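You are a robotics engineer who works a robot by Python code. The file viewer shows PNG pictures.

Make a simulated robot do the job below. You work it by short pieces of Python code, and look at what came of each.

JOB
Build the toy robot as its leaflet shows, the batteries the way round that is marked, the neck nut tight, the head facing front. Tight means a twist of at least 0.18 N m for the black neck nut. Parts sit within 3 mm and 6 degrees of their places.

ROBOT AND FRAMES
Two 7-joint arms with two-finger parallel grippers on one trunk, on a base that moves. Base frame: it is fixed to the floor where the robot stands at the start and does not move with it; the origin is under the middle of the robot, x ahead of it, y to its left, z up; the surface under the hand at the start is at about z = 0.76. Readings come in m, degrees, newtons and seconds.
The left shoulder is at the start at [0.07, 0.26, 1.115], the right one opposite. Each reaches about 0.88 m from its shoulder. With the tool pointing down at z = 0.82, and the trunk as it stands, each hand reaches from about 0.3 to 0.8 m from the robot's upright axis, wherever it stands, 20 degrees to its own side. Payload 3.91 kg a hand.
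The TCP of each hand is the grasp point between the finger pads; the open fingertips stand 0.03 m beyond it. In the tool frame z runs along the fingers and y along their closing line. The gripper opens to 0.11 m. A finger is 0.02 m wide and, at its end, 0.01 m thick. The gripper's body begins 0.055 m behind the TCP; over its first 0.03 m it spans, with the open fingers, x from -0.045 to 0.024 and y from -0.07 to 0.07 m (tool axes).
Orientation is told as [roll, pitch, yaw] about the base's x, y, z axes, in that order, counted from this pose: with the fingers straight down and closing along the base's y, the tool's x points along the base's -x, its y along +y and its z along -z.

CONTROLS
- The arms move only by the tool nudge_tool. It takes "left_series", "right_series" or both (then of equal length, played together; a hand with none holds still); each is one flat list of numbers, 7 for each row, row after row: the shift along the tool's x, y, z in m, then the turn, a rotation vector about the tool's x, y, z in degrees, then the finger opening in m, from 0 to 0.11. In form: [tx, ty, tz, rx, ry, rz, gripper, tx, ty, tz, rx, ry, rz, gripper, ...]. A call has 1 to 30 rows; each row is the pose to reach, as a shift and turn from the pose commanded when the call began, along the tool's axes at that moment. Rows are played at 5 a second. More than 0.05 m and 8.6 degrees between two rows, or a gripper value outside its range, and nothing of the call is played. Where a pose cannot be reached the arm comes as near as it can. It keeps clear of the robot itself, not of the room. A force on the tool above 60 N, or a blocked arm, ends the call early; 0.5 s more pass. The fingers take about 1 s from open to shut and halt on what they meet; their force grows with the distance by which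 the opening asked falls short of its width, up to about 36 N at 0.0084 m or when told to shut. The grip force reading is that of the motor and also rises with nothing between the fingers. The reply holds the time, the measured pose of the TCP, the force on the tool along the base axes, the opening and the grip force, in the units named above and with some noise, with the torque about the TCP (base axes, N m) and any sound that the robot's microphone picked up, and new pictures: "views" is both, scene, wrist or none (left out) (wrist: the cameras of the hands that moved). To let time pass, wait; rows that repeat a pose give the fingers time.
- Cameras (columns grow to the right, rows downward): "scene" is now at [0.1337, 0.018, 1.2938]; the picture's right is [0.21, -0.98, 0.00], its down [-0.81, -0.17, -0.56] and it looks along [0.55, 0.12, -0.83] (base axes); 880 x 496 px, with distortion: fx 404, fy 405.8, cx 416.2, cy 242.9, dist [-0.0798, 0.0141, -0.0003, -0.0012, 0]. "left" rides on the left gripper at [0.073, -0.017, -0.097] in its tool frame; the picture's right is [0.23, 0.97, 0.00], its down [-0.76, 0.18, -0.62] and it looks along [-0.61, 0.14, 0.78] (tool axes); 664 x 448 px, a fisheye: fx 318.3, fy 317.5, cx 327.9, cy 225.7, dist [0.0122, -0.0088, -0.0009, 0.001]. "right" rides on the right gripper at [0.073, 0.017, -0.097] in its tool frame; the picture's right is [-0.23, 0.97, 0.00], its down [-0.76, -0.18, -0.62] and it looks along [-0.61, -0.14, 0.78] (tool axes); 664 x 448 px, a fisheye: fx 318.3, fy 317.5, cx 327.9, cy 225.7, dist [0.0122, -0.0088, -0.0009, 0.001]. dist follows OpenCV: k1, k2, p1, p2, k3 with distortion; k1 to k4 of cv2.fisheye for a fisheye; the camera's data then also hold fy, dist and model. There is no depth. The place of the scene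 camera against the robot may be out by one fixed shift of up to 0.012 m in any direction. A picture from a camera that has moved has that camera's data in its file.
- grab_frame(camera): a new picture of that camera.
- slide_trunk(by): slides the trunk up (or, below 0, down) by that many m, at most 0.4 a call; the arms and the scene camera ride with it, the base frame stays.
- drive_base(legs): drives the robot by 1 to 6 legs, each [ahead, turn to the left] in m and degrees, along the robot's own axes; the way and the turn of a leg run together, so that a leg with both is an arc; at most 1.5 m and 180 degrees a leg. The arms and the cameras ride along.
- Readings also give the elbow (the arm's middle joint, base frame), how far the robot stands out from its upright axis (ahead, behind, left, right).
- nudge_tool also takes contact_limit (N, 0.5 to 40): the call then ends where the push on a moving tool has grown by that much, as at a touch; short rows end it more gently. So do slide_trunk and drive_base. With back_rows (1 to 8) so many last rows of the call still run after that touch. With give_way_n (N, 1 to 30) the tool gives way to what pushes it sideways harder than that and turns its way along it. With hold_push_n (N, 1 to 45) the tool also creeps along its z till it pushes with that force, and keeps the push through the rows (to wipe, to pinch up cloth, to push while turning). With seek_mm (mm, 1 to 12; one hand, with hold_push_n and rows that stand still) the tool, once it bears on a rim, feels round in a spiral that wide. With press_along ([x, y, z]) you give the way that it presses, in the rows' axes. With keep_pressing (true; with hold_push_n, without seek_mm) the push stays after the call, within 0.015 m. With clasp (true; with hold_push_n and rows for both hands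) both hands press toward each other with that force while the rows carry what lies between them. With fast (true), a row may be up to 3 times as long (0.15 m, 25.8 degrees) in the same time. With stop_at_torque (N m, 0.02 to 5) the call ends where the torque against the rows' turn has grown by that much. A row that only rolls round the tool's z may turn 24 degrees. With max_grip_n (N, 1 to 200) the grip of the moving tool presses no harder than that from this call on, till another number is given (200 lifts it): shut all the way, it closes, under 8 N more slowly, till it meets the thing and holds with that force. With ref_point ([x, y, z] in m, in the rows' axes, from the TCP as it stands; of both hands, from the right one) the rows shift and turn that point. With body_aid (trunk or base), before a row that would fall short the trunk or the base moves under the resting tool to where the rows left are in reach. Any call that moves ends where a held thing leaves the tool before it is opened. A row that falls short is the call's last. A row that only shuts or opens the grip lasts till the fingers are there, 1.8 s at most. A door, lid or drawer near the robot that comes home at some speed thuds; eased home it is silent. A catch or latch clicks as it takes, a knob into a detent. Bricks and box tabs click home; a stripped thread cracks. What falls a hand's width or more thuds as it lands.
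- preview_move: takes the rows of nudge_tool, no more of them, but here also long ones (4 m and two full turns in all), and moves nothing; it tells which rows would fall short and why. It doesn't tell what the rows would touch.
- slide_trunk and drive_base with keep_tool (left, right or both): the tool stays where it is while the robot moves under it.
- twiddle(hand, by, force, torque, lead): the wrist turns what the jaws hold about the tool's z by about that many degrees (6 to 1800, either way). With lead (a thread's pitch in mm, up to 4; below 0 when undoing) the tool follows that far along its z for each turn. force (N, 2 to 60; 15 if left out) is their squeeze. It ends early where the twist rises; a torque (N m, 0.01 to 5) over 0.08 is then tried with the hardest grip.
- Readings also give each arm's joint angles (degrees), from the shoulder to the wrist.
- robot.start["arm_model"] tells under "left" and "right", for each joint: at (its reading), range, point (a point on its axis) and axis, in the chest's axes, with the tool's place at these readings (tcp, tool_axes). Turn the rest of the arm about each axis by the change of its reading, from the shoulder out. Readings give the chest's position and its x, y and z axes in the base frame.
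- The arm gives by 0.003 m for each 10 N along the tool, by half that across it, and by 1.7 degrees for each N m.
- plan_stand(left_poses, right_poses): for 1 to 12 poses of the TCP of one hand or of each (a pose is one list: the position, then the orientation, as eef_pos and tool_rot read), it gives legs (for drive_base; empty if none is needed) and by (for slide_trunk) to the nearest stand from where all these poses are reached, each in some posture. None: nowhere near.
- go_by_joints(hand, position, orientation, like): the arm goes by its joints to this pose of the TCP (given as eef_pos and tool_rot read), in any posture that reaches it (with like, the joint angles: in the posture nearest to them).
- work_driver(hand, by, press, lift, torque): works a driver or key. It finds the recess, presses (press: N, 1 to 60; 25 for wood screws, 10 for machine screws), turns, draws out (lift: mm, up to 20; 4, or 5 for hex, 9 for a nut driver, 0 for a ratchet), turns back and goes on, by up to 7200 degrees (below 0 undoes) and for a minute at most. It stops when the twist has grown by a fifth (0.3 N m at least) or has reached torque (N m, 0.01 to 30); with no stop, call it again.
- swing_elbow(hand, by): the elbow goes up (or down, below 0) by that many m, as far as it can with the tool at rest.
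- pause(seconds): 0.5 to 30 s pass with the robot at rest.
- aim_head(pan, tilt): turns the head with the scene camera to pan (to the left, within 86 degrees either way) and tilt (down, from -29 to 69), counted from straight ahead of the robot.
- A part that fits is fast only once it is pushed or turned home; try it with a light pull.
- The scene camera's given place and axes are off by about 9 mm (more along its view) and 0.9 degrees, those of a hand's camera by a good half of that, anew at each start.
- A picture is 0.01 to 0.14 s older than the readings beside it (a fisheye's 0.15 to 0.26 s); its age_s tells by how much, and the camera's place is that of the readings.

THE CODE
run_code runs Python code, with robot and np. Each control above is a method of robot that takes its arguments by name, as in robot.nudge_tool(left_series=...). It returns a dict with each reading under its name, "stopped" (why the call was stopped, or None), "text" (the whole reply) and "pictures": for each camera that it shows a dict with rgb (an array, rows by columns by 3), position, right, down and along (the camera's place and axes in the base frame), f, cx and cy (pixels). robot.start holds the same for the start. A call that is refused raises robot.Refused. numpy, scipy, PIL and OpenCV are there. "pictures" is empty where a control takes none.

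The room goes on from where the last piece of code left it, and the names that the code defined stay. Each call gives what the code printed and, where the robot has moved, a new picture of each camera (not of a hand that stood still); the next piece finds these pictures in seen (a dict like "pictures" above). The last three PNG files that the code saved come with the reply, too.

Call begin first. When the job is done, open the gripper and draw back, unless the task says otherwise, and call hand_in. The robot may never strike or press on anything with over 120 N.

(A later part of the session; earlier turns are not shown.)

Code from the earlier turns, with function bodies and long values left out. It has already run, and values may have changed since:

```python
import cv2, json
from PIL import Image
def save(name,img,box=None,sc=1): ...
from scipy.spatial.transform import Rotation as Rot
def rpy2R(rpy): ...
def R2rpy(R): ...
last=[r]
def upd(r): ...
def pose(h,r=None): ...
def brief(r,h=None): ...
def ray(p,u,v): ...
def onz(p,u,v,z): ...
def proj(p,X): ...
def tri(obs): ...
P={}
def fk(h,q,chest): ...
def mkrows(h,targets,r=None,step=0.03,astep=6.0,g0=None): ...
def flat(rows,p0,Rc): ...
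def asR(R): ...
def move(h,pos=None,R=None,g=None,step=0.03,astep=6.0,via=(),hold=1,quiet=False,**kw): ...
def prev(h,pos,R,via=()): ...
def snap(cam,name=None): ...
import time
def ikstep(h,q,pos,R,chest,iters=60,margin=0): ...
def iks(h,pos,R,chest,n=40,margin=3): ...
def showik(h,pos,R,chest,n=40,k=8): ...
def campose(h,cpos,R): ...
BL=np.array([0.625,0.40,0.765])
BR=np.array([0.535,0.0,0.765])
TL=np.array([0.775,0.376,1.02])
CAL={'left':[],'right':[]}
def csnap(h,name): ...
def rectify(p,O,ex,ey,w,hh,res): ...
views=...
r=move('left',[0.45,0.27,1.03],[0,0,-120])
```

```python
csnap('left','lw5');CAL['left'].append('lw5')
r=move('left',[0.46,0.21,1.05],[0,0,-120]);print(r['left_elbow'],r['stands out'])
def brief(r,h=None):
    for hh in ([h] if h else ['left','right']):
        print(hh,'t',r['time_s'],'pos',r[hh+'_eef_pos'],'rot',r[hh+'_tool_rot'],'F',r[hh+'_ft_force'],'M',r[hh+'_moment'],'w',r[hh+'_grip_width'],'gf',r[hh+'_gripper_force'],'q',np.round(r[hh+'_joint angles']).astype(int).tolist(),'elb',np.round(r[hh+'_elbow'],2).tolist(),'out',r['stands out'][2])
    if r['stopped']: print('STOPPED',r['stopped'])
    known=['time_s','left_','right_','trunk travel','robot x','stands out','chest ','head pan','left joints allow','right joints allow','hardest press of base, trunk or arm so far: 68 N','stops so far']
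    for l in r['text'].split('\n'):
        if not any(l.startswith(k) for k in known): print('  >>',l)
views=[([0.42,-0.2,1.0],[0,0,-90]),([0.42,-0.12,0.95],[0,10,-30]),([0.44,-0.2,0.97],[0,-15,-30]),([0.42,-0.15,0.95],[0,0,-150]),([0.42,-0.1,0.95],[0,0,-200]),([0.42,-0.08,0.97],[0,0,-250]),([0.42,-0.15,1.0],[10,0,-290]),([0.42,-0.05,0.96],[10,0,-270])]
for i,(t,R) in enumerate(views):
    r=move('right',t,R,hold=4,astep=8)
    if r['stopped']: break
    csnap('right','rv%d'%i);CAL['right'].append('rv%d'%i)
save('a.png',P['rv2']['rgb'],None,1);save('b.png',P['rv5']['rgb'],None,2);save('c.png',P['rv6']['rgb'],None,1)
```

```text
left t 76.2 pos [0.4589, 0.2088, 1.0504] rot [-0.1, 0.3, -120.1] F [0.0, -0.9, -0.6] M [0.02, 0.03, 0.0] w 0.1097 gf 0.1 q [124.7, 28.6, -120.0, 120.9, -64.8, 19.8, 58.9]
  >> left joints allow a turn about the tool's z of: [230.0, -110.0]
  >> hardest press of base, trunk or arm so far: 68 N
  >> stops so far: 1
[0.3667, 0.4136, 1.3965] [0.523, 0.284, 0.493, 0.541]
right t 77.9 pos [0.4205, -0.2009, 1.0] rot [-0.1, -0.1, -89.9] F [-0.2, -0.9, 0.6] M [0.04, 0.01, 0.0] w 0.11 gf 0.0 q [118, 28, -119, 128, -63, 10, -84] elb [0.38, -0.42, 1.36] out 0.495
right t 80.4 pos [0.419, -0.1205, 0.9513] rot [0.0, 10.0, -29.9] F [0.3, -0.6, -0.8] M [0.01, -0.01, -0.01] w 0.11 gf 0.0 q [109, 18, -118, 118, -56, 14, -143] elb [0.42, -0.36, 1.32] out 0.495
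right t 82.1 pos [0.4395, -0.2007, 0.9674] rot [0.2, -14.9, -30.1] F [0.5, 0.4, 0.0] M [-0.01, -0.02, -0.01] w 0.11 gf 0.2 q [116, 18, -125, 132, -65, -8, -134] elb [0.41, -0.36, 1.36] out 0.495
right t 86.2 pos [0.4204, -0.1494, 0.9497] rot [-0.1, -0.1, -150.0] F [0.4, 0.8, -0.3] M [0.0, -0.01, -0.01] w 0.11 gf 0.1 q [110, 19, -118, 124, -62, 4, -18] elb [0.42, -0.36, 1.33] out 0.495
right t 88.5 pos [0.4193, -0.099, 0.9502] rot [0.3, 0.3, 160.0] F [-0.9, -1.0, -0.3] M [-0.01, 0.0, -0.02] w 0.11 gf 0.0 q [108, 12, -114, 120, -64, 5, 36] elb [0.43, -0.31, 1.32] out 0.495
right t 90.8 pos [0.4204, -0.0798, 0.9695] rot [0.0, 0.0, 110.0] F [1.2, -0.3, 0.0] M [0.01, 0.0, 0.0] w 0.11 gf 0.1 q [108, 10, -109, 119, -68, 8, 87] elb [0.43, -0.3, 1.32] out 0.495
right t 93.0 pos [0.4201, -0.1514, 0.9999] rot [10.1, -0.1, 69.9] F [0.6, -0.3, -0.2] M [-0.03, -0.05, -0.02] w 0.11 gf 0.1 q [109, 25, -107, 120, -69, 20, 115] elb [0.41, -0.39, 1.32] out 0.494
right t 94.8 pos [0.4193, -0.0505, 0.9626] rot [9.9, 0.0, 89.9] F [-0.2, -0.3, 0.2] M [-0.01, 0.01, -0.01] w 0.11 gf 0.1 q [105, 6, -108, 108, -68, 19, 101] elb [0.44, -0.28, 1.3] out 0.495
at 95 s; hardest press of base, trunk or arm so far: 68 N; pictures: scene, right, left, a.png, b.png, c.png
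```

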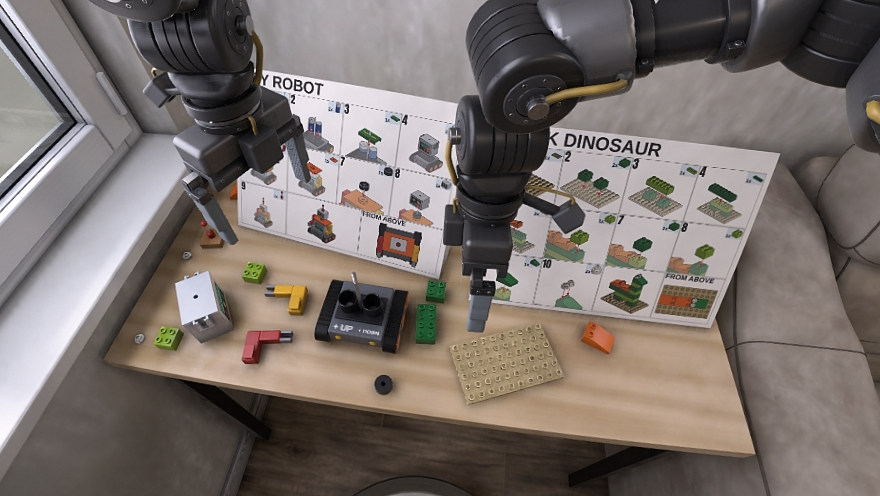

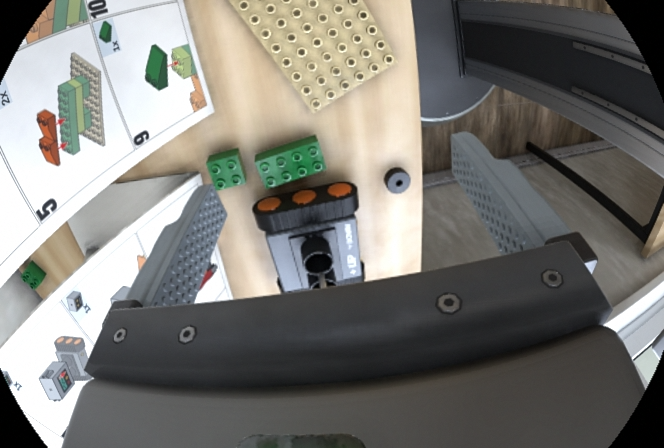

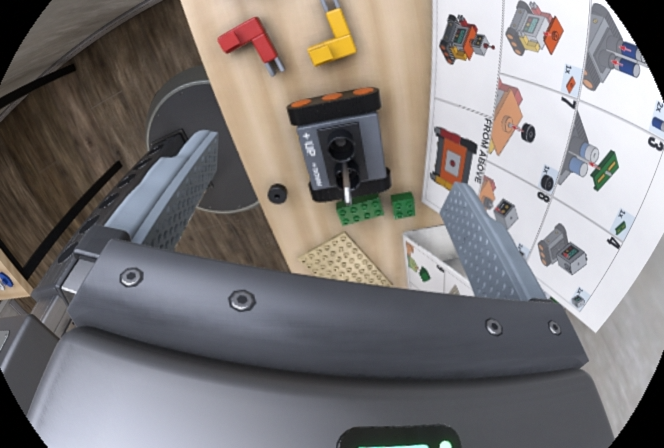

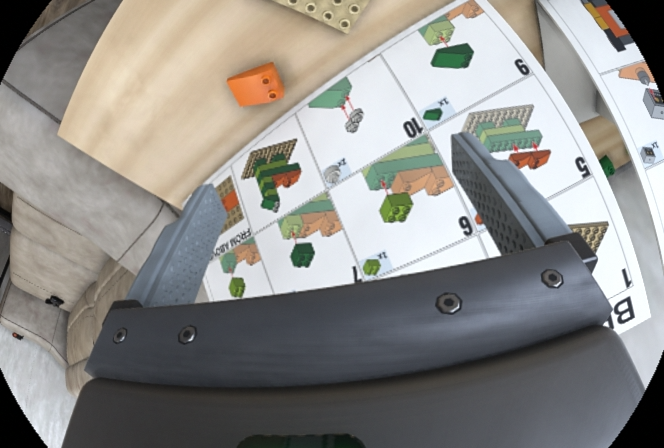

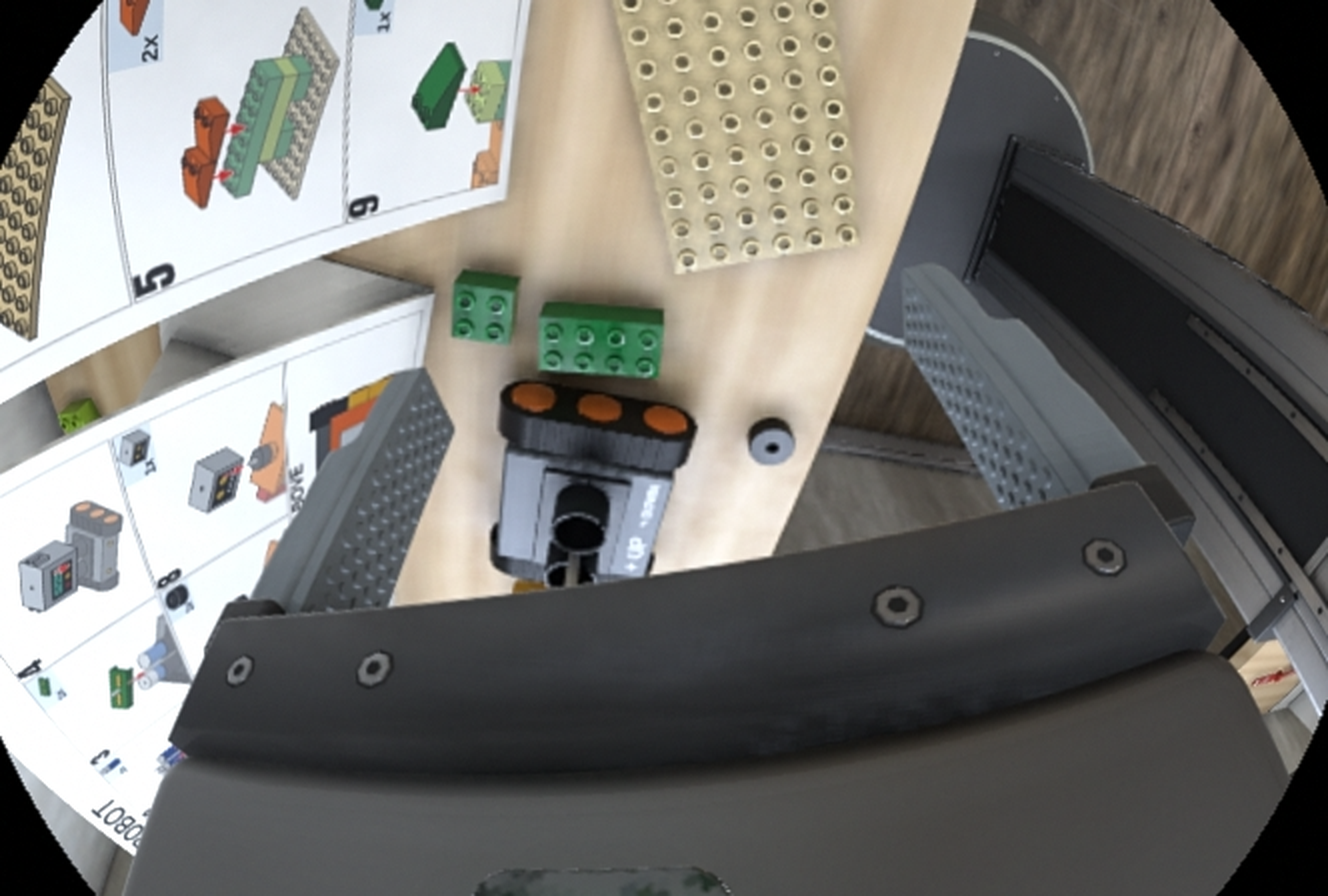

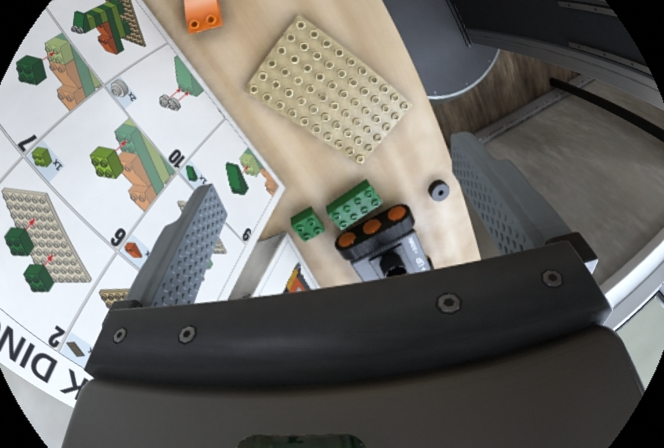

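```python
P['lw6']=dict(seen['left']);P['lw6']['hand']='left';CAL['left'].append('lw6')
P['s3']=dict(seen['scene'])
for k in P: P[k]=dict(P[k]);P[k]['cam']={'l':'left','r':'right','s':'scene','w':'scene'}[k[0]]
MASK={}
for h,polys in dict(left=[[(0,300),(55,285),(80,222),(105,215),(160,150),(195,122),(225,125),(222,185),(190,245),(440,275),(465,280),(435,212),(452,175),(475,178),(510,218),(555,290),(600,360),(664,400),(664,448),(0,448)]],
  right=[[(0,448),(0,400),(78,368),(100,300),(125,290),(160,222),(200,177),(218,178),(235,215),(200,295),(490,248),(445,172),(445,125),(475,125),(520,155),(570,228),(600,250),(620,320),(664,350),(664,448)]]).items():
    m=np.full((448,664),255,np.uint8)
    for pl in polys: cv2.fillPoly(m,[np.array(pl,np.int32)],0)
    yy,xx=np.mgrid[:448,:664];m[np.hypot(xx-328,yy-226)>325]=0
    m[:3]=0;m[:,:3]=0;m[:,-3:]=0
    MASK[h]=m
MASK['scene']=np.full((496,880),255,np.uint8)
DELTA={'left':np.zeros(6),'right':np.zeros(6),'scene':np.zeros(6)}
def camR(p):
    M=np.stack([p['right'],p['down'],p['along']],1);u,_,vt=np.linalg.svd(M);return u@vt
def cor(p,d=None,extra=None):
    if p.get('cor'): return p
    d=DELTA[p['cam']] if d is None else d
    if extra is not None: d=d+extra
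    M=camR(p);q=dict(p);q['position']=np.array(p['position'])+M@d[:3];M=M@Rot.from_rotvec(d[3:]).as_matrix()
    q['right'],q['down'],q['along']=M.T;q['cor']=True;return q
def planeframe(BL,BR,TL):
    ex=(BR-BL)/np.linalg.norm(BR-BL);n=np.cross(BR-BL,TL-BL);n/=np.linalg.norm(n);ey=np.cross(ex,n)
    return BL-ey*0.30,ex,ey,n
PL=[planeframe(BL,BR,TL),planeframe(np.array([0.498,-0.055,0.765]),np.array([0.455,-0.475,0.765]),np.array([0.647,-0.068,1.019]))]
def rect2(p,pl,res=0.0006):
    O,ex,ey,n=pl;xs=np.arange(0,0.42,res);ys=np.arange(0,0.30,res)
    X=(O+xs[None,:,None]*ex+ys[:,None,None]*ey).reshape(-1,3)
    uv=proj(p,X).reshape(len(ys),len(xs),2).astype(np.float32)
    g=cv2.cvtColor(p['rgb'],cv2.COLOR_RGB2GRAY)
    im=cv2.remap(g,uv[...,0],uv[...,1],cv2.INTER_CUBIC)
    m=cv2.remap(MASK[p['cam']],uv[...,0],uv[...,1],cv2.INTER_NEAREST)>0
    D=p['position']-X;dist=np.linalg.norm(D,axis=1);cs=(D@n)/dist
    gsd=(dist/p['f']/np.maximum(cs,1e-3)).reshape(m.shape)
    m&=(cs>0.35).reshape(m.shape)&(gsd<0.0021)&((-D@p['along'])>0).reshape(m.shape)
    return cv2.GaussianBlur(im,(0,0),1.2),m,gsd
NAMES=['l0','r0','l1','r1','s0','s3']+CAL['left']+CAL['right']
def getmatches(names,srch,EX={},res=0.0006,hw=20):
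    obs=[];pts=[]
    for ip,pl in enumerate(PL):
        cams={k:cor(P[k],extra=EX.get(k)) for k in names}
        RR={k:rect2(cams[k],pl,res) for k in names}
        RR={k:(a,cv2.erode(b.astype(np.uint8),np.ones((2*hw+5,2*hw+5),np.uint8),borderValue=0)>0,c) for k,(a,b,c) in RR.items() if b.sum()>4000}
        ks=list(RR);gs=np.stack([np.where(RR[k][1],RR[k][2],9)+(k[0]=='s') for k in ks]);best=gs.argmin(0)
        for ik,k in enumerate(ks):
            m=((best==ik)&RR[k][1]).astype(np.uint8)
            if m.sum()==0 or k[0]=='s': continue
            cs=cv2.goodFeaturesToTrack(RR[k][0],40,0.1,24,mask=m,blockSize=15)
            if cs is None: continue
            for x,y in cs[:,0].astype(int):
                T=RR[k][0][y-hw:y+hw+1,x-hw:x+hw+1]
                if T.std()<15: continue
                o=[]
                for k2 in ks:
                    I,m2,gsd=RR[k2]
                    if not m2[y,x]: continue
                    x0,y0=max(0,x-hw-srch),max(0,y-hw-srch)
                    S=cv2.matchTemplate(I[y0:y+hw+srch+1,x0:x+hw+srch+1],T,cv2.TM_CCOEFF_NORMED)
                    j,i=np.unravel_index(S.argmax(),S.shape)
                    if S[j,i]<0.85 or j in(0,S.shape[0]-1) or i in(0,S.shape[1]-1): continue
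                    dx=0.5*(S[j,i-1]-S[j,i+1])/(S[j,i-1]-2*S[j,i]+S[j,i+1]);dy=0.5*(S[j-1,i]-S[j+1,i])/(S[j-1,i]-2*S[j,i]+S[j+1,i])
                    X=pl[0]+pl[1]*(x0+i+hw+dx)*res+pl[2]*(y0+j+hw+dy)*res
                    o.append((k2,proj(cams[k2],X)[0]))
                if len(o)>=3:
                    for k2,uv in o: obs.append((k2,len(pts),uv))
                    pts.append((ip,x*res,y*res))
    return obs,pts
t0=time.time();obs,pts=getmatches(NAMES,30);print(len(obs),len(pts),time.time()-t0)
from collections import Counter;print(Counter(o[0] for o in obs))
```

```text
723 145 7.883296966552734
Counter({'lf2': 64, 'lf1': 61, 'lf3': 60, 'l0': 53, 'lf0': 50, 'lw6': 45, 'lw5': 35, 'lw0': 34, 'rv5': 32, 'r0': 29, 'l1': 27, 'lv2': 24, 'rv1': 24, 'rv2': 22, 'r1': 20, 'rv0': 20, 'rv6': 20, 'lw1': 19, 'rv7': 17, 's0': 16, 's3': 14, 'lv0': 13, 'lv3': 8, 'lw3': 7, 'rv3': 6, 'rv4': 3})
at 95 s; hardest press of base, trunk or arm so far: 68 N; pictures: none, as the robot has not moved
```

```python
from scipy.sparse import lil_matrix
def BA(obs,pts,fobs=[],fpts=[],sp=0.0003,sr=0.07,verbose=True):
    names=sorted(set([o[0] for o in obs]+[o[0] for o in fobs]));cams=['left','right','scene']
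    nv=len(names);npt=len(pts);nf=len(fpts)
    o_v=18;o_pl=o_v+6*nv;o_pt=o_pl+6;o_f=o_pt+2*npt
    x0=np.r_[np.concatenate([DELTA[c] for c in cams]),np.zeros(6*nv+6),np.array([p[1:] for p in pts]).ravel(),np.array(fpts).ravel()]
    ip=np.array([p[0] for p in pts])
    byv={k:(np.array([o[1] for o in obs if o[0]==k]+[npt+o[1] for o in fobs if o[0]==k],int),np.array([o[2] for o in obs if o[0]==k]+[o[2] for o in fobs if o[0]==k])) for k in names}
    PO=np.array([PL[i][0] for i in ip]);PX=np.array([PL[i][1] for i in ip]);PY=np.array([PL[i][2] for i in ip]);PN=np.array([PL[i][3] for i in ip])
    def pts3(x):
        ab=x[o_pt:o_f].reshape(-1,2);pl=x[o_pl:o_pt].reshape(2,3)[ip]
        return np.r_[PO+ab[:,:1]*PX+ab[:,1:]*PY+(pl[:,0]+pl[:,1]*ab[:,0]+pl[:,2]*ab[:,1])[:,None]*PN,x[o_f:].reshape(-1,3)]
    sig=np.r_[[sp]*3,[np.radians(sr)]*3]
    def res(x):
        X=pts3(x);out=[]
        for i,k in enumerate(names):
            c=cor(P[k],x[6*cams.index(P[k]['cam']):][:6],x[o_v+6*i:][:6])
            out.append(((proj(c,X[byv[k][0]])-byv[k][1])/0.3).ravel())
        out.append((x[o_v:o_pl].reshape(-1,6)/sig).ravel())
        out.append((x[:18].reshape(3,6)/np.r_[[0.005]*3,[0.01]*3]).ravel())
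        return np.concatenate(out)
    n=len(res(x0));S=lil_matrix((n,len(x0)),dtype=int);rw=0
    for i,k in enumerate(names):
        ci=cams.index(P[k]['cam'])
        for j in byv[k][0]:
            S[rw:rw+2,6*ci:6*ci+6]=1;S[rw:rw+2,o_v+6*i:o_v+6*i+6]=1
            if j<npt: S[rw:rw+2,o_pl+3*ip[j]:o_pl+3*ip[j]+3]=1;S[rw:rw+2,o_pt+2*j:o_pt+2*j+2]=1
            else: S[rw:rw+2,o_f+3*(j-npt):o_f+3*(j-npt)+3]=1
            rw+=2
    nob=rw
    for j in range(6*nv): S[rw+j,o_v+j]=1
    for j in range(18): S[rw+6*nv+j,j]=1
    from scipy.optimize._numdiff import approx_derivative,group_columns
    S=S.tocsr();gr=group_columns(S);x=x0.copy()
    for it in range(12):
        r_=res(x);J=approx_derivative(res,x,method='2-point',abs_step=1e-7,sparsity=(S,gr))
        w=np.ones(n);e=np.hypot(r_[:nob:2],r_[1:nob:2]);w[:nob]=np.repeat(1/(1+(e/(2.0 if it>3 else 10))**2),2)
        A=(J.T@J.multiply(w[:,None])).toarray();dx=-np.linalg.solve(A+1e-6*np.eye(len(x)),J.T@(w*r_));x+=dx
    C=np.sqrt(np.diag(np.linalg.inv(A+1e-6*np.eye(len(x)))))
    r_=res(x);e=np.hypot(r_[:nob:2],r_[1:nob:2])*0.3
    if verbose:
        print('median px',np.median(e),'90%',np.percentile(e,90))
        for i,c in enumerate(cams): print(c,(x[6*i:6*i+3]*1000).round(2),np.degrees(x[6*i+3:6*i+6]).round(2),'+-',(C[6*i:6*i+3]*1000).round(2),np.degrees(C[6*i+3:6*i+6]).round(2))
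        V=x[o_v:o_pl].reshape(-1,6)
        for i,k in enumerate(names): print(k,(V[i,:3]*1000).round(1),np.degrees(V[i,3:]).round(2),end=' | ' if i%2==0 else '\n')
    X=pts3(x);newPL=[]
    for i in range(2):
        O,ex,ey,nn=PL[i];a=x[o_pl+3*i:][:3];O2=O+a[0]*nn;ex2=ex+a[1]*nn;ey2=ey+a[2]*nn
        ex2/=np.linalg.norm(ex2);n2=np.cross(ey2,ex2);n2/=np.linalg.norm(n2);newPL.append((O2,ex2,np.cross(ex2,n2),n2))
    return {c:x[6*i:6*i+6].copy() for i,c in enumerate(cams)},{k:x[o_v+6*i:][:6].copy() for i,k in enumerate(names)},newPL,X[npt:]
D,EX,nPL,_=BA(obs,pts);DELTA.update(D);PL=nPL;print(PL)
obs,pts=getmatches(NAMES,8,EX);print(len(obs))
D,EX,nPL,_=BA(obs,pts);DELTA.update(D);print(nPL)
```

```text
median px 0.10152615892547755 90% 0.2426357603392678
left [-3.67  5.3   3.  ] [ 0.24 -0.17  0.51] +- [0.21 0.38 0.32] [0.04 0.04 0.04]
right [-0.54  4.12  2.89] [ 0.28 -0.14 -0.12] +- [0.23 0.38 0.4 ] [0.05 0.05 0.05]
scene [ 1.79  3.83 10.95] [-0.94  0.1   0.19] +- [2.34 2.84 0.9 ] [0.24 0.2  0.13]
l0 [ 0.4  0.4 -0.3] [-0.03  0.07 -0.08] | l1 [ 0.1  0.2 -0.1] [-0.07  0.03 -0.04]
lf0 [-0.4 -0.5  0.8] [ 0.04 -0.   -0.03] | lf1 [-1.1 -0.2 -0.4] [ 0.08 -0.05  0.  ]
lf2 [ 0.1 -0.3  0.1] [-0.   -0.02 -0.12] | lf3 [ 1.4 -0.5  0.4] [ 0.07  0.17 -0.08]
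lv0 [ 0.1 -0.1 -0.1] [0.03 0.01 0.01] | lv2 [ 0.1  0.2 -0.7] [0.01 0.12 0.04]
lv3 [ 0.1  0.  -0.1] [-0.01  0.05 -0.04] | lw0 [-0.   0.2 -0.6] [-0.07  0.09 -0.05]
lw1 [-0.2 -0.6 -0.5] [ 0.11  0.05 -0.15] | lw3 [ 0.1 -0.1 -0. ] [0.02 0.   0.02]
lw5 [0.1 1.6 2. ] [-0.16 -0.47  0.66] | lw6 [-0.7 -0.2 -0.4] [-0.02 -0.06 -0.15]
r0 [ 0.2 -0.4  0.1] [0.08 0.04 0.01] | r1 [ 0.1 -0.  -0.1] [ 0.    0.07 -0.05]
rv0 [-0.1 -0.2  0.2] [ 0.02  0.   -0.02] | rv1 [0.1 0.  0.1] [0.04 0.02 0.04]
rv2 [ 0.2 -0.   0.6] [-0.04  0.07  0.  ] | rv3 [-0.3  0.3  0.4] [-0.1  -0.09 -0.  ]
rv4 [-0.1 -0.4 -0.3] [ 0.11 -0.07  0.03] | rv5 [-0.2 -0.2 -0.5] [ 0.   -0.02  0.02]
rv6 [ 0.3  0.5 -0.4] [-0.07  0.01 -0.01] | rv7 [-0.2  0.4 -0.2] [-0.04 -0.03 -0.03]
s0 [-0.   0.   0.1] [-0.01 -0.01  0.02] | s3 [ 0.  0. -0.] [-0.01  0.02 -0.01]
[(array([0.7713, 0.3671, 1.0249]), array([-0.2253, -0.9743,  0.0035]), array([-0.4878,  0.1097, -0.866 ]), array([-0.8434,  0.1968,  0.5   ])), (array([ 0.6431, -0.0699,  1.0273]), array([-0.0739, -0.9971, -0.0165]), array([-0.4982,  0.0513, -0.8656]), array([-0.8639,  0.0557,  0.5005]))]
995
median px 0.07971128800026435 90% 0.17623807552130527
left [-3.68  5.46  3.04] [ 0.28 -0.18  0.51] +- [0.19 0.37 0.32] [0.04 0.04 0.03]
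right [-0.58  4.15  2.91] [ 0.28 -0.13 -0.13] +- [0.21 0.36 0.39] [0.04 0.05 0.04]
scene [ 2.12  4.62 10.88] [-0.88  0.07  0.2 ] +- [0.82 0.99 0.51] [0.1  0.08 0.06]
l0 [ 0.3  0.5 -0.3] [-0.02  0.08 -0.07] | l1 [ 0.   0.2 -0.1] [-0.08  0.02 -0.03]
lf0 [-0.4 -0.6  0.7] [ 0.04 -0.   -0.03] | lf1 [-1.2 -0.3 -0.4] [ 0.08 -0.05 -0.  ]
lf2 [ 0.2 -0.3  0. ] [ 0.   -0.02 -0.13] | lf3 [ 1.4 -0.5  0.4] [ 0.07  0.16 -0.09]
lv0 [ 0.1 -0.1 -0.2] [0.03 0.01 0.02] | lv2 [ 0.1  0.1 -0.7] [-0.    0.13  0.02]
lv3 [ 0.2  0.  -0.1] [-0.01  0.05 -0.04] | lw0 [-0.1  0.2 -0.6] [-0.07  0.1  -0.06]
lw1 [-0.2 -0.5 -0.5] [ 0.11  0.06 -0.15] | lw3 [ 0.1 -0.1 -0. ] [0.02 0.01 0.03]
lw5 [0.3 1.5 2.2] [-0.12 -0.49  0.71] | lw6 [-0.8 -0.2 -0.5] [-0.04 -0.05 -0.16]
r0 [ 0.2 -0.4  0.1] [0.08 0.03 0.02] | r1 [ 0.1  0.  -0.2] [ 0.    0.06 -0.05]
rv0 [-0.1 -0.2  0.4] [ 0.04 -0.01  0.01] | rv1 [0.  0.  0.1] [0.03 0.02 0.03]
rv2 [ 0.3 -0.1  0.8] [-0.04  0.08 -0.02] | rv3 [-0.3  0.3  0.4] [-0.11 -0.1  -0.01]
rv4 [-0.3 -0.4 -0.3] [ 0.12 -0.07  0.01] | rv5 [-0.2 -0.2 -0.6] [-0.01 -0.01  0.03]
rv6 [ 0.3  0.5 -0.4] [-0.07  0.02 -0.01] | rv7 [-0.2  0.5 -0.2] [-0.04 -0.03 -0.02]
s0 [ 0.  -0.   0.1] [-0.   -0.02  0.02] | s3 [ 0.   0.  -0.1] [-0.01  0.02 -0.02]
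[(array([0.7714, 0.3671, 1.0248]), array([-0.2256, -0.9742,  0.0037]), array([-0.4884,  0.1098, -0.8657]), array([-0.8429,  0.1971,  0.5006])), (array([ 0.643 , -0.0698,  1.0273]), array([-0.0753, -0.997 , -0.0157]), array([-0.498 ,  0.0512, -0.8657]), array([-0.8639,  0.0573,  0.5004]))]
at 95 s; hardest press of base, trunk or arm so far: 68 N; pictures: none, as the robot has not moved
```

```python
def look(h,name=None,wait=0.7):
    r=upd(robot.pause(seconds=wait))
    p=dict(robot.grab_frame(camera=h)['pictures'][h]);p['cam']=h
    if h!='scene': p['tcp'],p['R']=pose(h,r);p['w']=r[h+'_grip_width']
    if name: P[name]=p
    return p
C2=[]
views=[([0.42,-0.05,0.96],[10,0,-270]),([0.40,-0.12,0.92],[0,0,-280]),([0.42,-0.15,0.93],[-10,10,-210]),([0.42,-0.15,0.90],[0,0,-160]),([0.40,-0.12,0.90],[0,0,-100]),([0.44,-0.2,0.95],[15,-10,-60]),([0.50,-0.2,0.97],[0,-30,-10]),([0.40,-0.1,0.90],[0,15,-30]),([0.42,-0.2,1.08],[0,0,-60])]
for i,(t,R) in enumerate(views):
    r=move('right',t,R,hold=2,astep=8,quiet=True)
    if r['stopped']: print(r['text']);break
    look('right','ra%d'%i);C2.append('ra%d'%i)
r=move('right',[0.42,-0.28,1.08],[0,0,-90])
views=[([0.46,0.2,1.05],[0,0,-120]),([0.44,0.16,0.98],[0,0,-180]),([0.42,0.10,0.98],[0,0,-240]),([0.42,0.05,0.97],[10,0,-280]),([0.42,0.0,0.97],[0,0,-200]),([0.40,0.0,0.97],[-10,0,-110]),([0.44,0.1,0.98],[0,0,-50]),([0.55,0.12,0.99],[0,-25,-25]),([0.46,0.17,0.98],[0,10,-25])]
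for i,(t,R) in enumerate(views):
    r=move('left',t,R,hold=2,astep=8,quiet=True);print(r['stands out'][2],end=' ')
    if r['stopped'] or r['stands out'][2]>0.53: print(r['text']);break
    look('left','la%d'%i);C2.append('la%d'%i)
look('scene','s4')
save('a.png',P['la1']['rgb'],None,2);save('b.png',P['la2']['rgb'],None,2);save('c.png',P['la6']['rgb'],None,2)
```

```text
right t 119.2 pos [0.4215, -0.2799, 1.079] rot [-0.2, 0.2, -90.2] F [-0.4, 0.5, 0.2] M [-0.02, 0.01, 0.03] w 0.11 gf 0.1 q [129, 41, -117, 128, -72, 23, -96] elb [0.31, -0.49, 1.39] out 0.495
0.487 0.439 0.386 0.331 0.323 0.323 0.397 0.462 0.437
at 145 s; hardest press of base, trunk or arm so far: 68 N; pictures: scene, right, left, a.png, b.png, c.png
```

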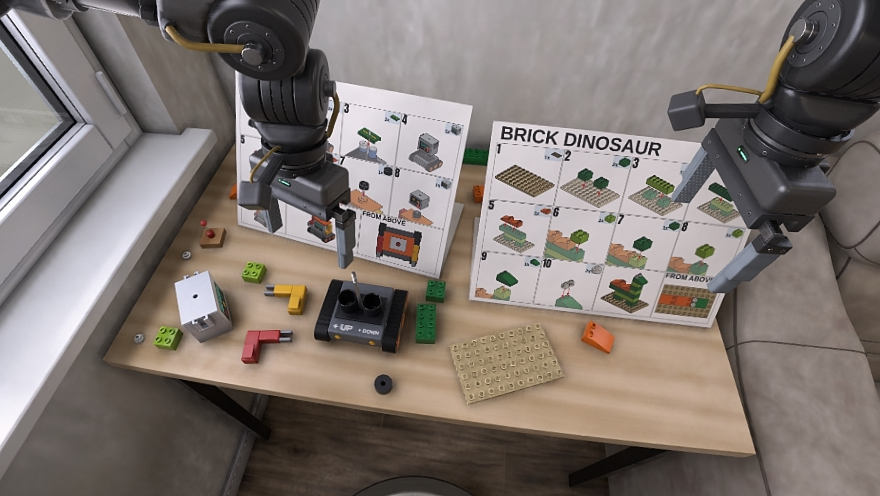

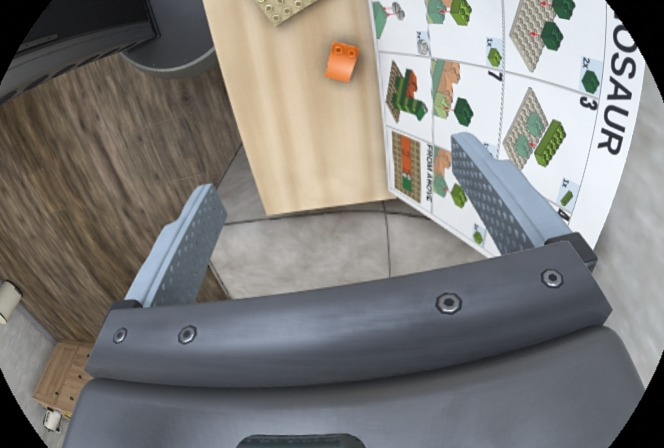

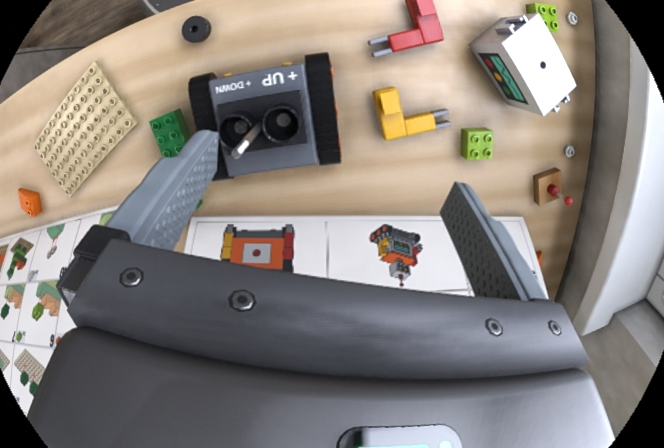

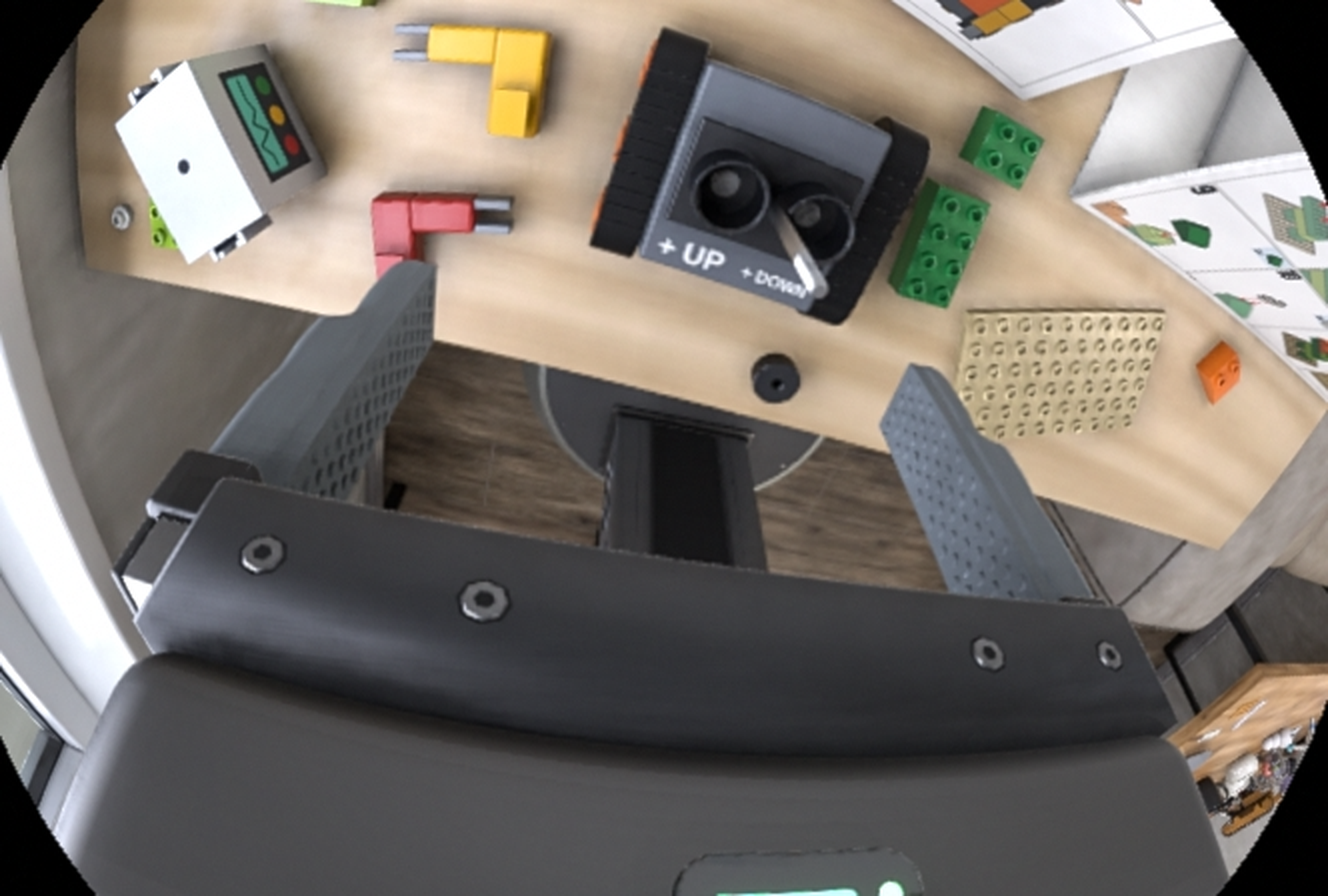

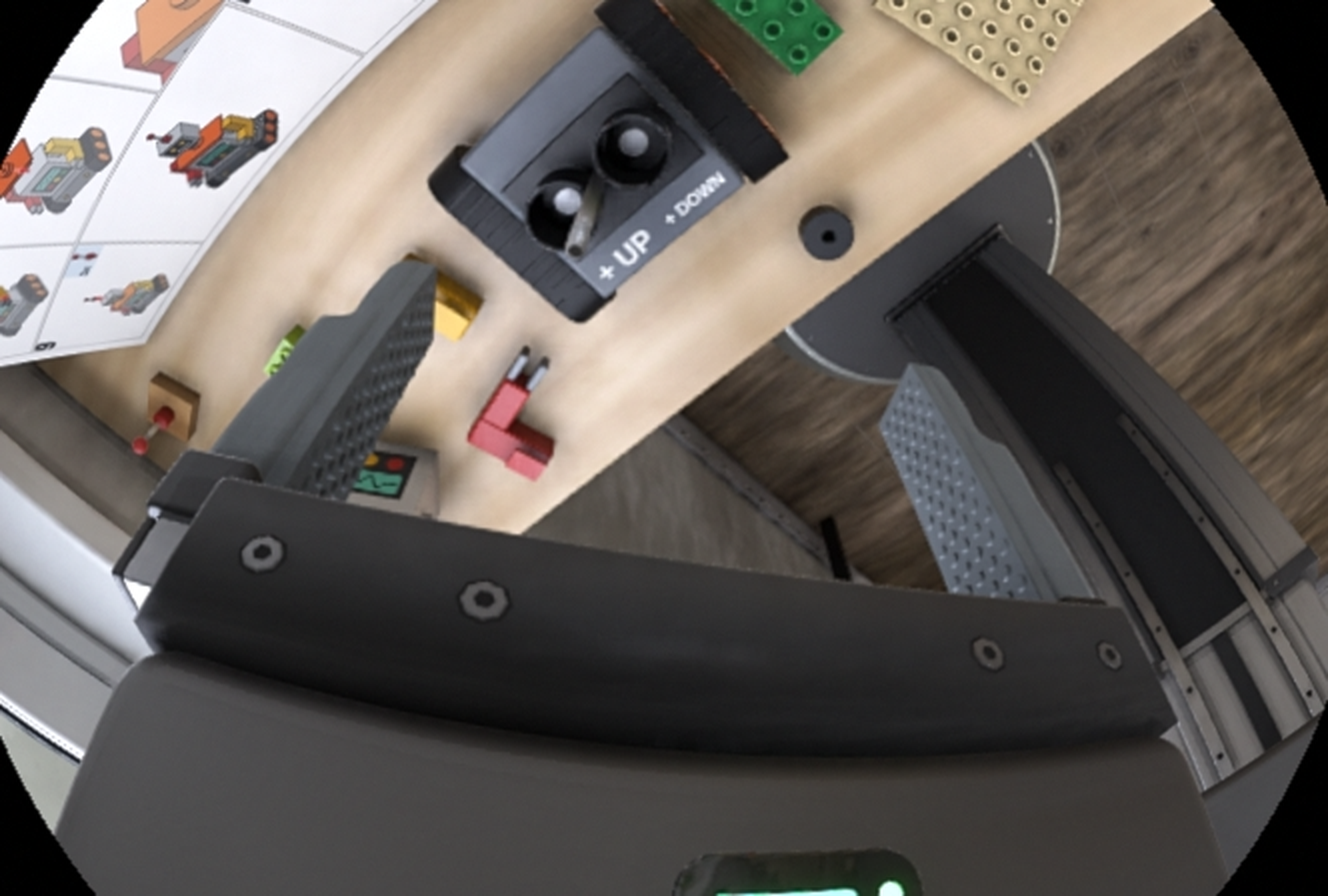

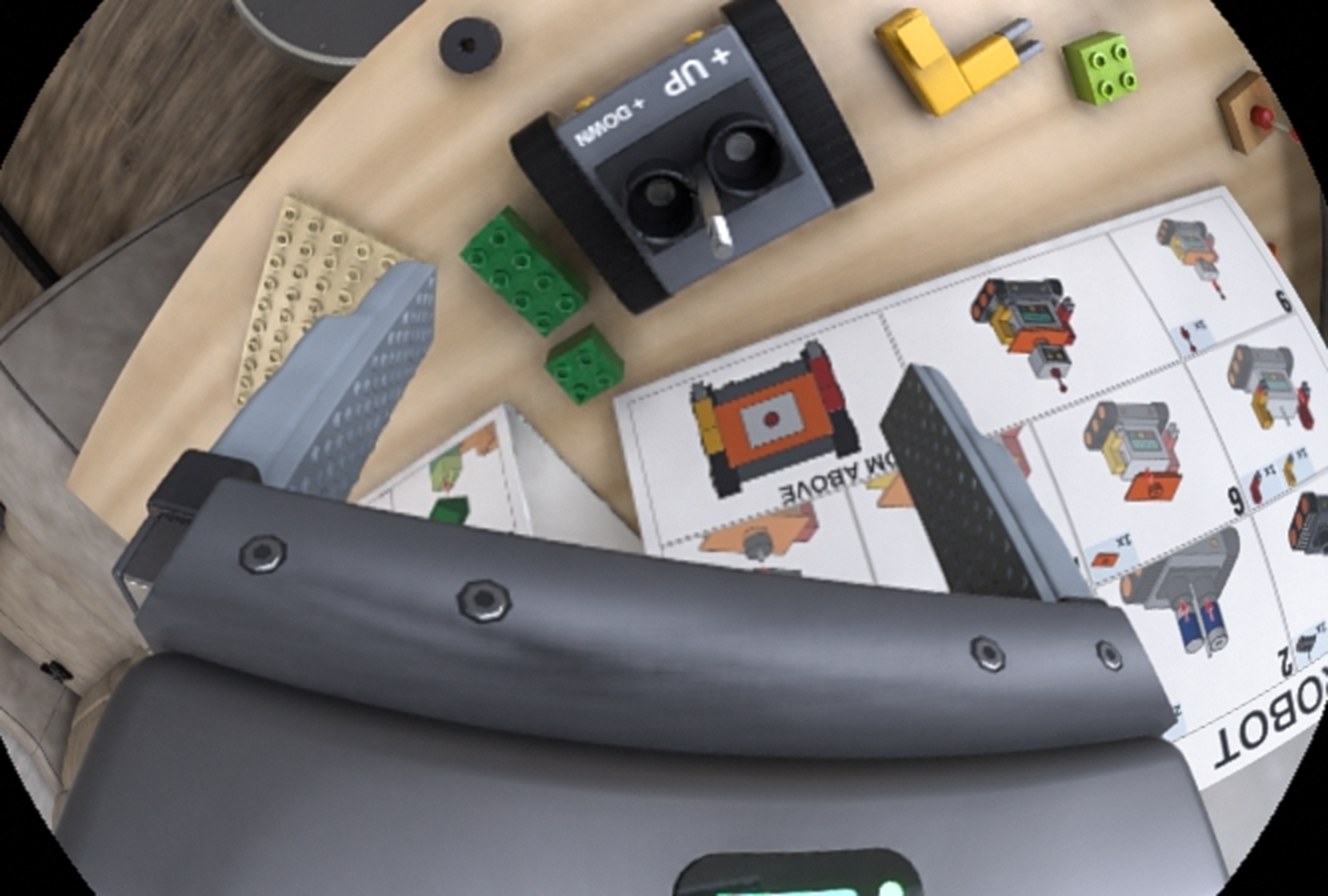

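```python
def C(k): return cor(P[k],extra=EX.get(k))
def T(*a): return tri([(C(a[i]),a[i+1],a[i+2]) for i in range(0,len(a),3)])
def hpatch(p,X,half,res):
    g=np.arange(-half,half+1)*res
    W=X+g[:,None,None]*np.array([-1,0,0])+g[None,:,None]*np.array([0,-1,0])
    uv=proj(p,W.reshape(-1,3)).reshape(len(g),len(g),2).astype(np.float32)
    im=cv2.remap(cv2.cvtColor(p['rgb'],cv2.COLOR_RGB2GRAY),uv[...,0],uv[...,1],cv2.INTER_CUBIC)
    m=cv2.remap(MASK[p['cam']],uv[...,0],uv[...,1],cv2.INTER_NEAREST)>0
    return cv2.GaussianBlur(im,(0,0),1.5),m
def track(X,ref,names,hw=24,srch=12,res=0.0003,thr=0.8,iters=2):
    X=np.array(X,float)
    for it in range(iters):
        Tm,m=hpatch(C(ref),X,hw,res);o=[]
        for k in names:
            c=C(k);d=c['position']-X
            if d[2]/np.linalg.norm(d)<0.6 or -d@c['along']<0: continue
            I,m=hpatch(c,X,hw+srch,res)
            if not m.all(): continue
            S=cv2.matchTemplate(I,Tm,cv2.TM_CCOEFF_NORMED);j,i=np.unravel_index(S.argmax(),S.shape)
            if S[j,i]<thr or j in(0,S.shape[0]-1) or i in(0,S.shape[1]-1): continue
            dx=0.5*(S[j,i-1]-S[j,i+1])/(S[j,i-1]-2*S[j,i]+S[j,i+1]);dy=0.5*(S[j-1,i]-S[j+1,i])/(S[j-1,i]-2*S[j,i]+S[j+1,i])
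            o.append((k,proj(c,X+np.array([-(j+dy-srch),-(i+dx-srch),0])*res)[0]))
        if len(o)<3: return X,[],[]
        X,e=tri([(C(k),*uv) for k,uv in o])
    return X,o,e
cands=[('la1',T('la1',333.5,123,'la6',360.5,28)[0]),('la1',T('la1',353,128.5,'la6',343,38)[0]),('la1',T('la1',385,142,'la6',301,61)[0]),
 ('la6',T('la1',389,191.5,'la6',233,22)[0]),('la1',T('la1',91.5,83,'la8',543,65)[0]),('la6',T('la2',316.5,70,'la6',330,96)[0]),('la6',T('la2',283,100,'la6',370,74)[0])]
for u,v in [(511,44),(506,25),(497,13),(484,5)]: cands.append(('la2',onz(C('la2'),u,v,0.768)))
for u,v in [(249,118),(282,149),(264,158),(232,128)]: cands.append(('la6',onz(C('la6'),u,v,0.783)))
fobs=[];fpts=[]
for ref,X in cands:
    X2,o,e=track(X,ref,C2);print(X,X2,len(o),e)
    if len(o)>=3:
        for k,uv in o: fobs.append((k,len(fpts),uv))
        fpts.append(X2)
obs,pts=getmatches(C2+['l0','r0','s0','s4'],8,{});print(len(obs))
D,EX2,nPL,FP=BA(obs,pts,fobs,fpts);print(FP)
```

```text
[0.4114 0.1524 0.8061] [0.4101 0.1523 0.8032] 6 [0.7, 0.2, 2.4, 1.1, 0.7, 0.5]
[0.4102 0.1351 0.8066] [0.4087 0.1345 0.8033] 6 [0.7, 0.2, 2.5, 1.0, 0.7, 0.5]
[0.404  0.0986 0.8026] [0.4034 0.0987 0.8025] 8 [0.6, 0.7, 0.7, 0.3, 2.4, 1.3, 0.8, 0.9]
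[0.3362 0.0693 0.7745] [0.3353 0.0687 0.7743] 11 [0.7, 1.3, 0.7, 0.6, 0.7, 2.1, 1.1, 0.1, 1.5, 0.5, 1.1]
[0.4285 0.3772 0.8336] [0.4285 0.3772 0.8336] 0 []
[0.4417 0.0967 0.8102] [0.4422 0.0952 0.8093] 6 [1.1, 2.3, 1.1, 0.5, 0.7, 0.8]
[0.4458 0.1352 0.8115] [0.4462 0.1331 0.8092] 4 [0.9, 1.6, 0.9, 0.7]
[ 0.3216 -0.0655  0.768 ] [ 0.3216 -0.0655  0.768 ] 0 []
[ 0.3412 -0.0734  0.768 ] [ 0.3458 -0.0712  0.7727] 4 [0.4, 0.7, 1.4, 1.0]
[ 0.3571 -0.0729  0.768 ] [ 0.3628 -0.0708  0.773 ] 4 [0.3, 0.8, 0.2, 0.6]
[ 0.372  -0.0664  0.768 ] [ 0.372  -0.0664  0.768 ] 0 []
[0.4164 0.0192 0.783 ] [0.4164 0.0192 0.783 ] 0 []
[0.4625 0.0218 0.783 ] [0.4625 0.0218 0.783 ] 0 []
[0.4582 0.0004 0.783 ] [0.4584 0.0016 0.7855] 3 [1.5, 1.1, 0.4]
[ 0.4125 -0.0014  0.783 ] [ 0.413  -0.0053  0.7795] 5 [0.5, 0.8, 1.1, 1.0, 0.8]
653
median px 0.07620405101003136 90% 0.16584074188949435
left [-4.39  4.05  3.93] [ 0.26 -0.15  0.5 ] +- [0.2  0.38 0.39] [0.04 0.04 0.04]
right [-0.86  2.71  4.08] [ 0.23 -0.17 -0.05] +- [0.18 0.34 0.37] [0.04 0.04 0.04]
scene [ 2.21  5.63 12.29] [-0.87  0.14  0.28] +- [0.82 1.1  0.57] [0.1  0.08 0.07]
l0 [ 0.1  0.5 -0.1] [-0.07  0.02 -0.05] | la0 [-0.1  0.   0.4] [-0.03 -0.02 -0.02]
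la1 [-0.1  0.2 -0.1] [-0.05  0.03 -0.02] | la2 [-0.5 -0.1 -0.3] [ 0.07 -0.17 -0.09]
la3 [ 0.6 -0.3  0.3] [-0.01  0.15  0.07] | la4 [0.  0.1 0.1] [-0.05  0.02  0.  ]
la5 [-0.4  0.3 -0.2] [-0.07 -0.05  0.01] | la6 [0. 0. 0.] [-0.01 -0.    0.02]
la7 [-0.3 -0.8 -0.1] [ 0.18 -0.11 -0.02] | la8 [ 0.5 -0.1  0.1] [0.04 0.12 0.1 ]
r0 [ 0.2 -0.3  0.3] [ 0.05 -0.01  0.01] | ra0 [-0.3  0.1 -0.5] [ 0.01 -0.05  0.  ]
ra1 [-0.2 -0.3 -0.4] [ 0.04 -0.1   0.06] | ra2 [-0.1  0.3  0.1] [-0.03  0.01  0.01]
ra3 [-0.2 -0.   0.1] [ 0.01  0.   -0.03] | ra4 [ 0.4 -0.4 -0.2] [0.07 0.09 0.04]
ra5 [-0.3 -0.   0.9] [-0.11 -0.03 -0.12] | ra6 [ 0.4  0.6 -0.1] [-0.05  0.02  0.05]
ra7 [ 0.2  0.3 -0.3] [-0.05  0.11  0.02] | ra8 [-0.2 -0.3  0.3] [ 0.05 -0.03 -0.05]
s0 [-0.  -0.   0.2] [ 0.01 -0.02  0.02] | s4 [ 0.   0.  -0.2] [-0.02  0.03 -0.02]
[[ 0.4098  0.1528  0.8004]
 [ 0.4083  0.1349  0.8004]
 [ 0.4033  0.099   0.8002]
 [ 0.335   0.0689  0.7721]
 [ 0.442   0.0955  0.8067]
 [ 0.4464  0.1335  0.8058]
 [ 0.3462 -0.0709  0.7698]
 [ 0.3628 -0.0706  0.7697]
 [ 0.4576  0.0013  0.7834]
 [ 0.4122 -0.0054  0.7766]]
at 145 s; hardest press of base, trunk or arm so far: 68 N; pictures: none, as the robot has not moved
```

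```python
D1=dict(DELTA);D2=D
for c in DELTA: DELTA[c]=0.35*D1[c]+0.65*D2[c]
EX={}
MOUNT={}
for h in ['left','right']:
    ks=[k for k in C2 if P[k]['cam']==h]
    offs=np.array([P[k]['R'].T@(P[k]['position']-P[k]['tcp']) for k in ks]);Rs=Rot.from_matrix([P[k]['R'].T@camR(P[k]) for k in ks])
    MOUNT[h]=(offs.mean(0),Rs.mean().as_matrix());print(h,offs.mean(0),offs.std(0),(Rs*Rs.mean().inv()).as_rotvec(degrees=True).std(0))
def toolcam(p):
    """corrected camera in the tool frame"""
    q=dict(p);q.pop('cor',None);o,M=MOUNT[p['cam']];q['position']=o;q['right'],q['down'],q['along']=M.T;return cor(q)
def draw(p,segs,box=None,sc=3,col=(255,0,255)):
    box=box or (0,0,p['rgb'].shape[1],p['rgb'].shape[0]);box=[int(round(b)) for b in box]
    im=np.array(Image.fromarray(p['rgb']).crop(box).resize((int((box[2]-box[0])*sc),int((box[3]-box[1])*sc)),Image.BICUBIC))
    for sg in segs:
        cc=col
        if isinstance(sg,tuple): sg,cc=sg
        sg=np.atleast_2d(np.array(sg,float))
        if len(sg)>1: sg=np.concatenate([np.linspace(a,b,6) for a,b in zip(sg[:-1],sg[1:])])
        uv=((proj(p,sg)+0.5-box[:2])*sc-0.5)
        uv=np.clip(uv,-1e4,1e4)
        if len(sg)==1: cv2.drawMarker(im,tuple(int(round(a)) for a in uv[0]),cc,cv2.MARKER_CROSS,9,1)
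        else: cv2.polylines(im,[np.round(uv*16).astype(np.int32)],False,cc,1,cv2.LINE_AA,4)
    return im
def fingers(w):
    return [[[-0.01,y,-0.02],[-0.01,y,0.03],[0.01,y,0.03],[0.01,y,-0.02]] for y in(-w/2,w/2)]
save('a.png',draw(toolcam(P['la3']),fingers(0.1097),(140,110,540,300),3.5))
save('b.png',draw(toolcam(P['ra3']),fingers(0.11),(140,110,540,300),3.5))
```

```text
left [ 0.0733 -0.0171 -0.0974] [0.0009 0.0011 0.0008] [0.056  0.0708 0.0614]
right [ 0.0732  0.0174 -0.0974] [0.001  0.001  0.0008] [0.0583 0.0707 0.0749]
at 145 s; hardest press of base, trunk or arm so far: 68 N; pictures: a.png, b.png
```

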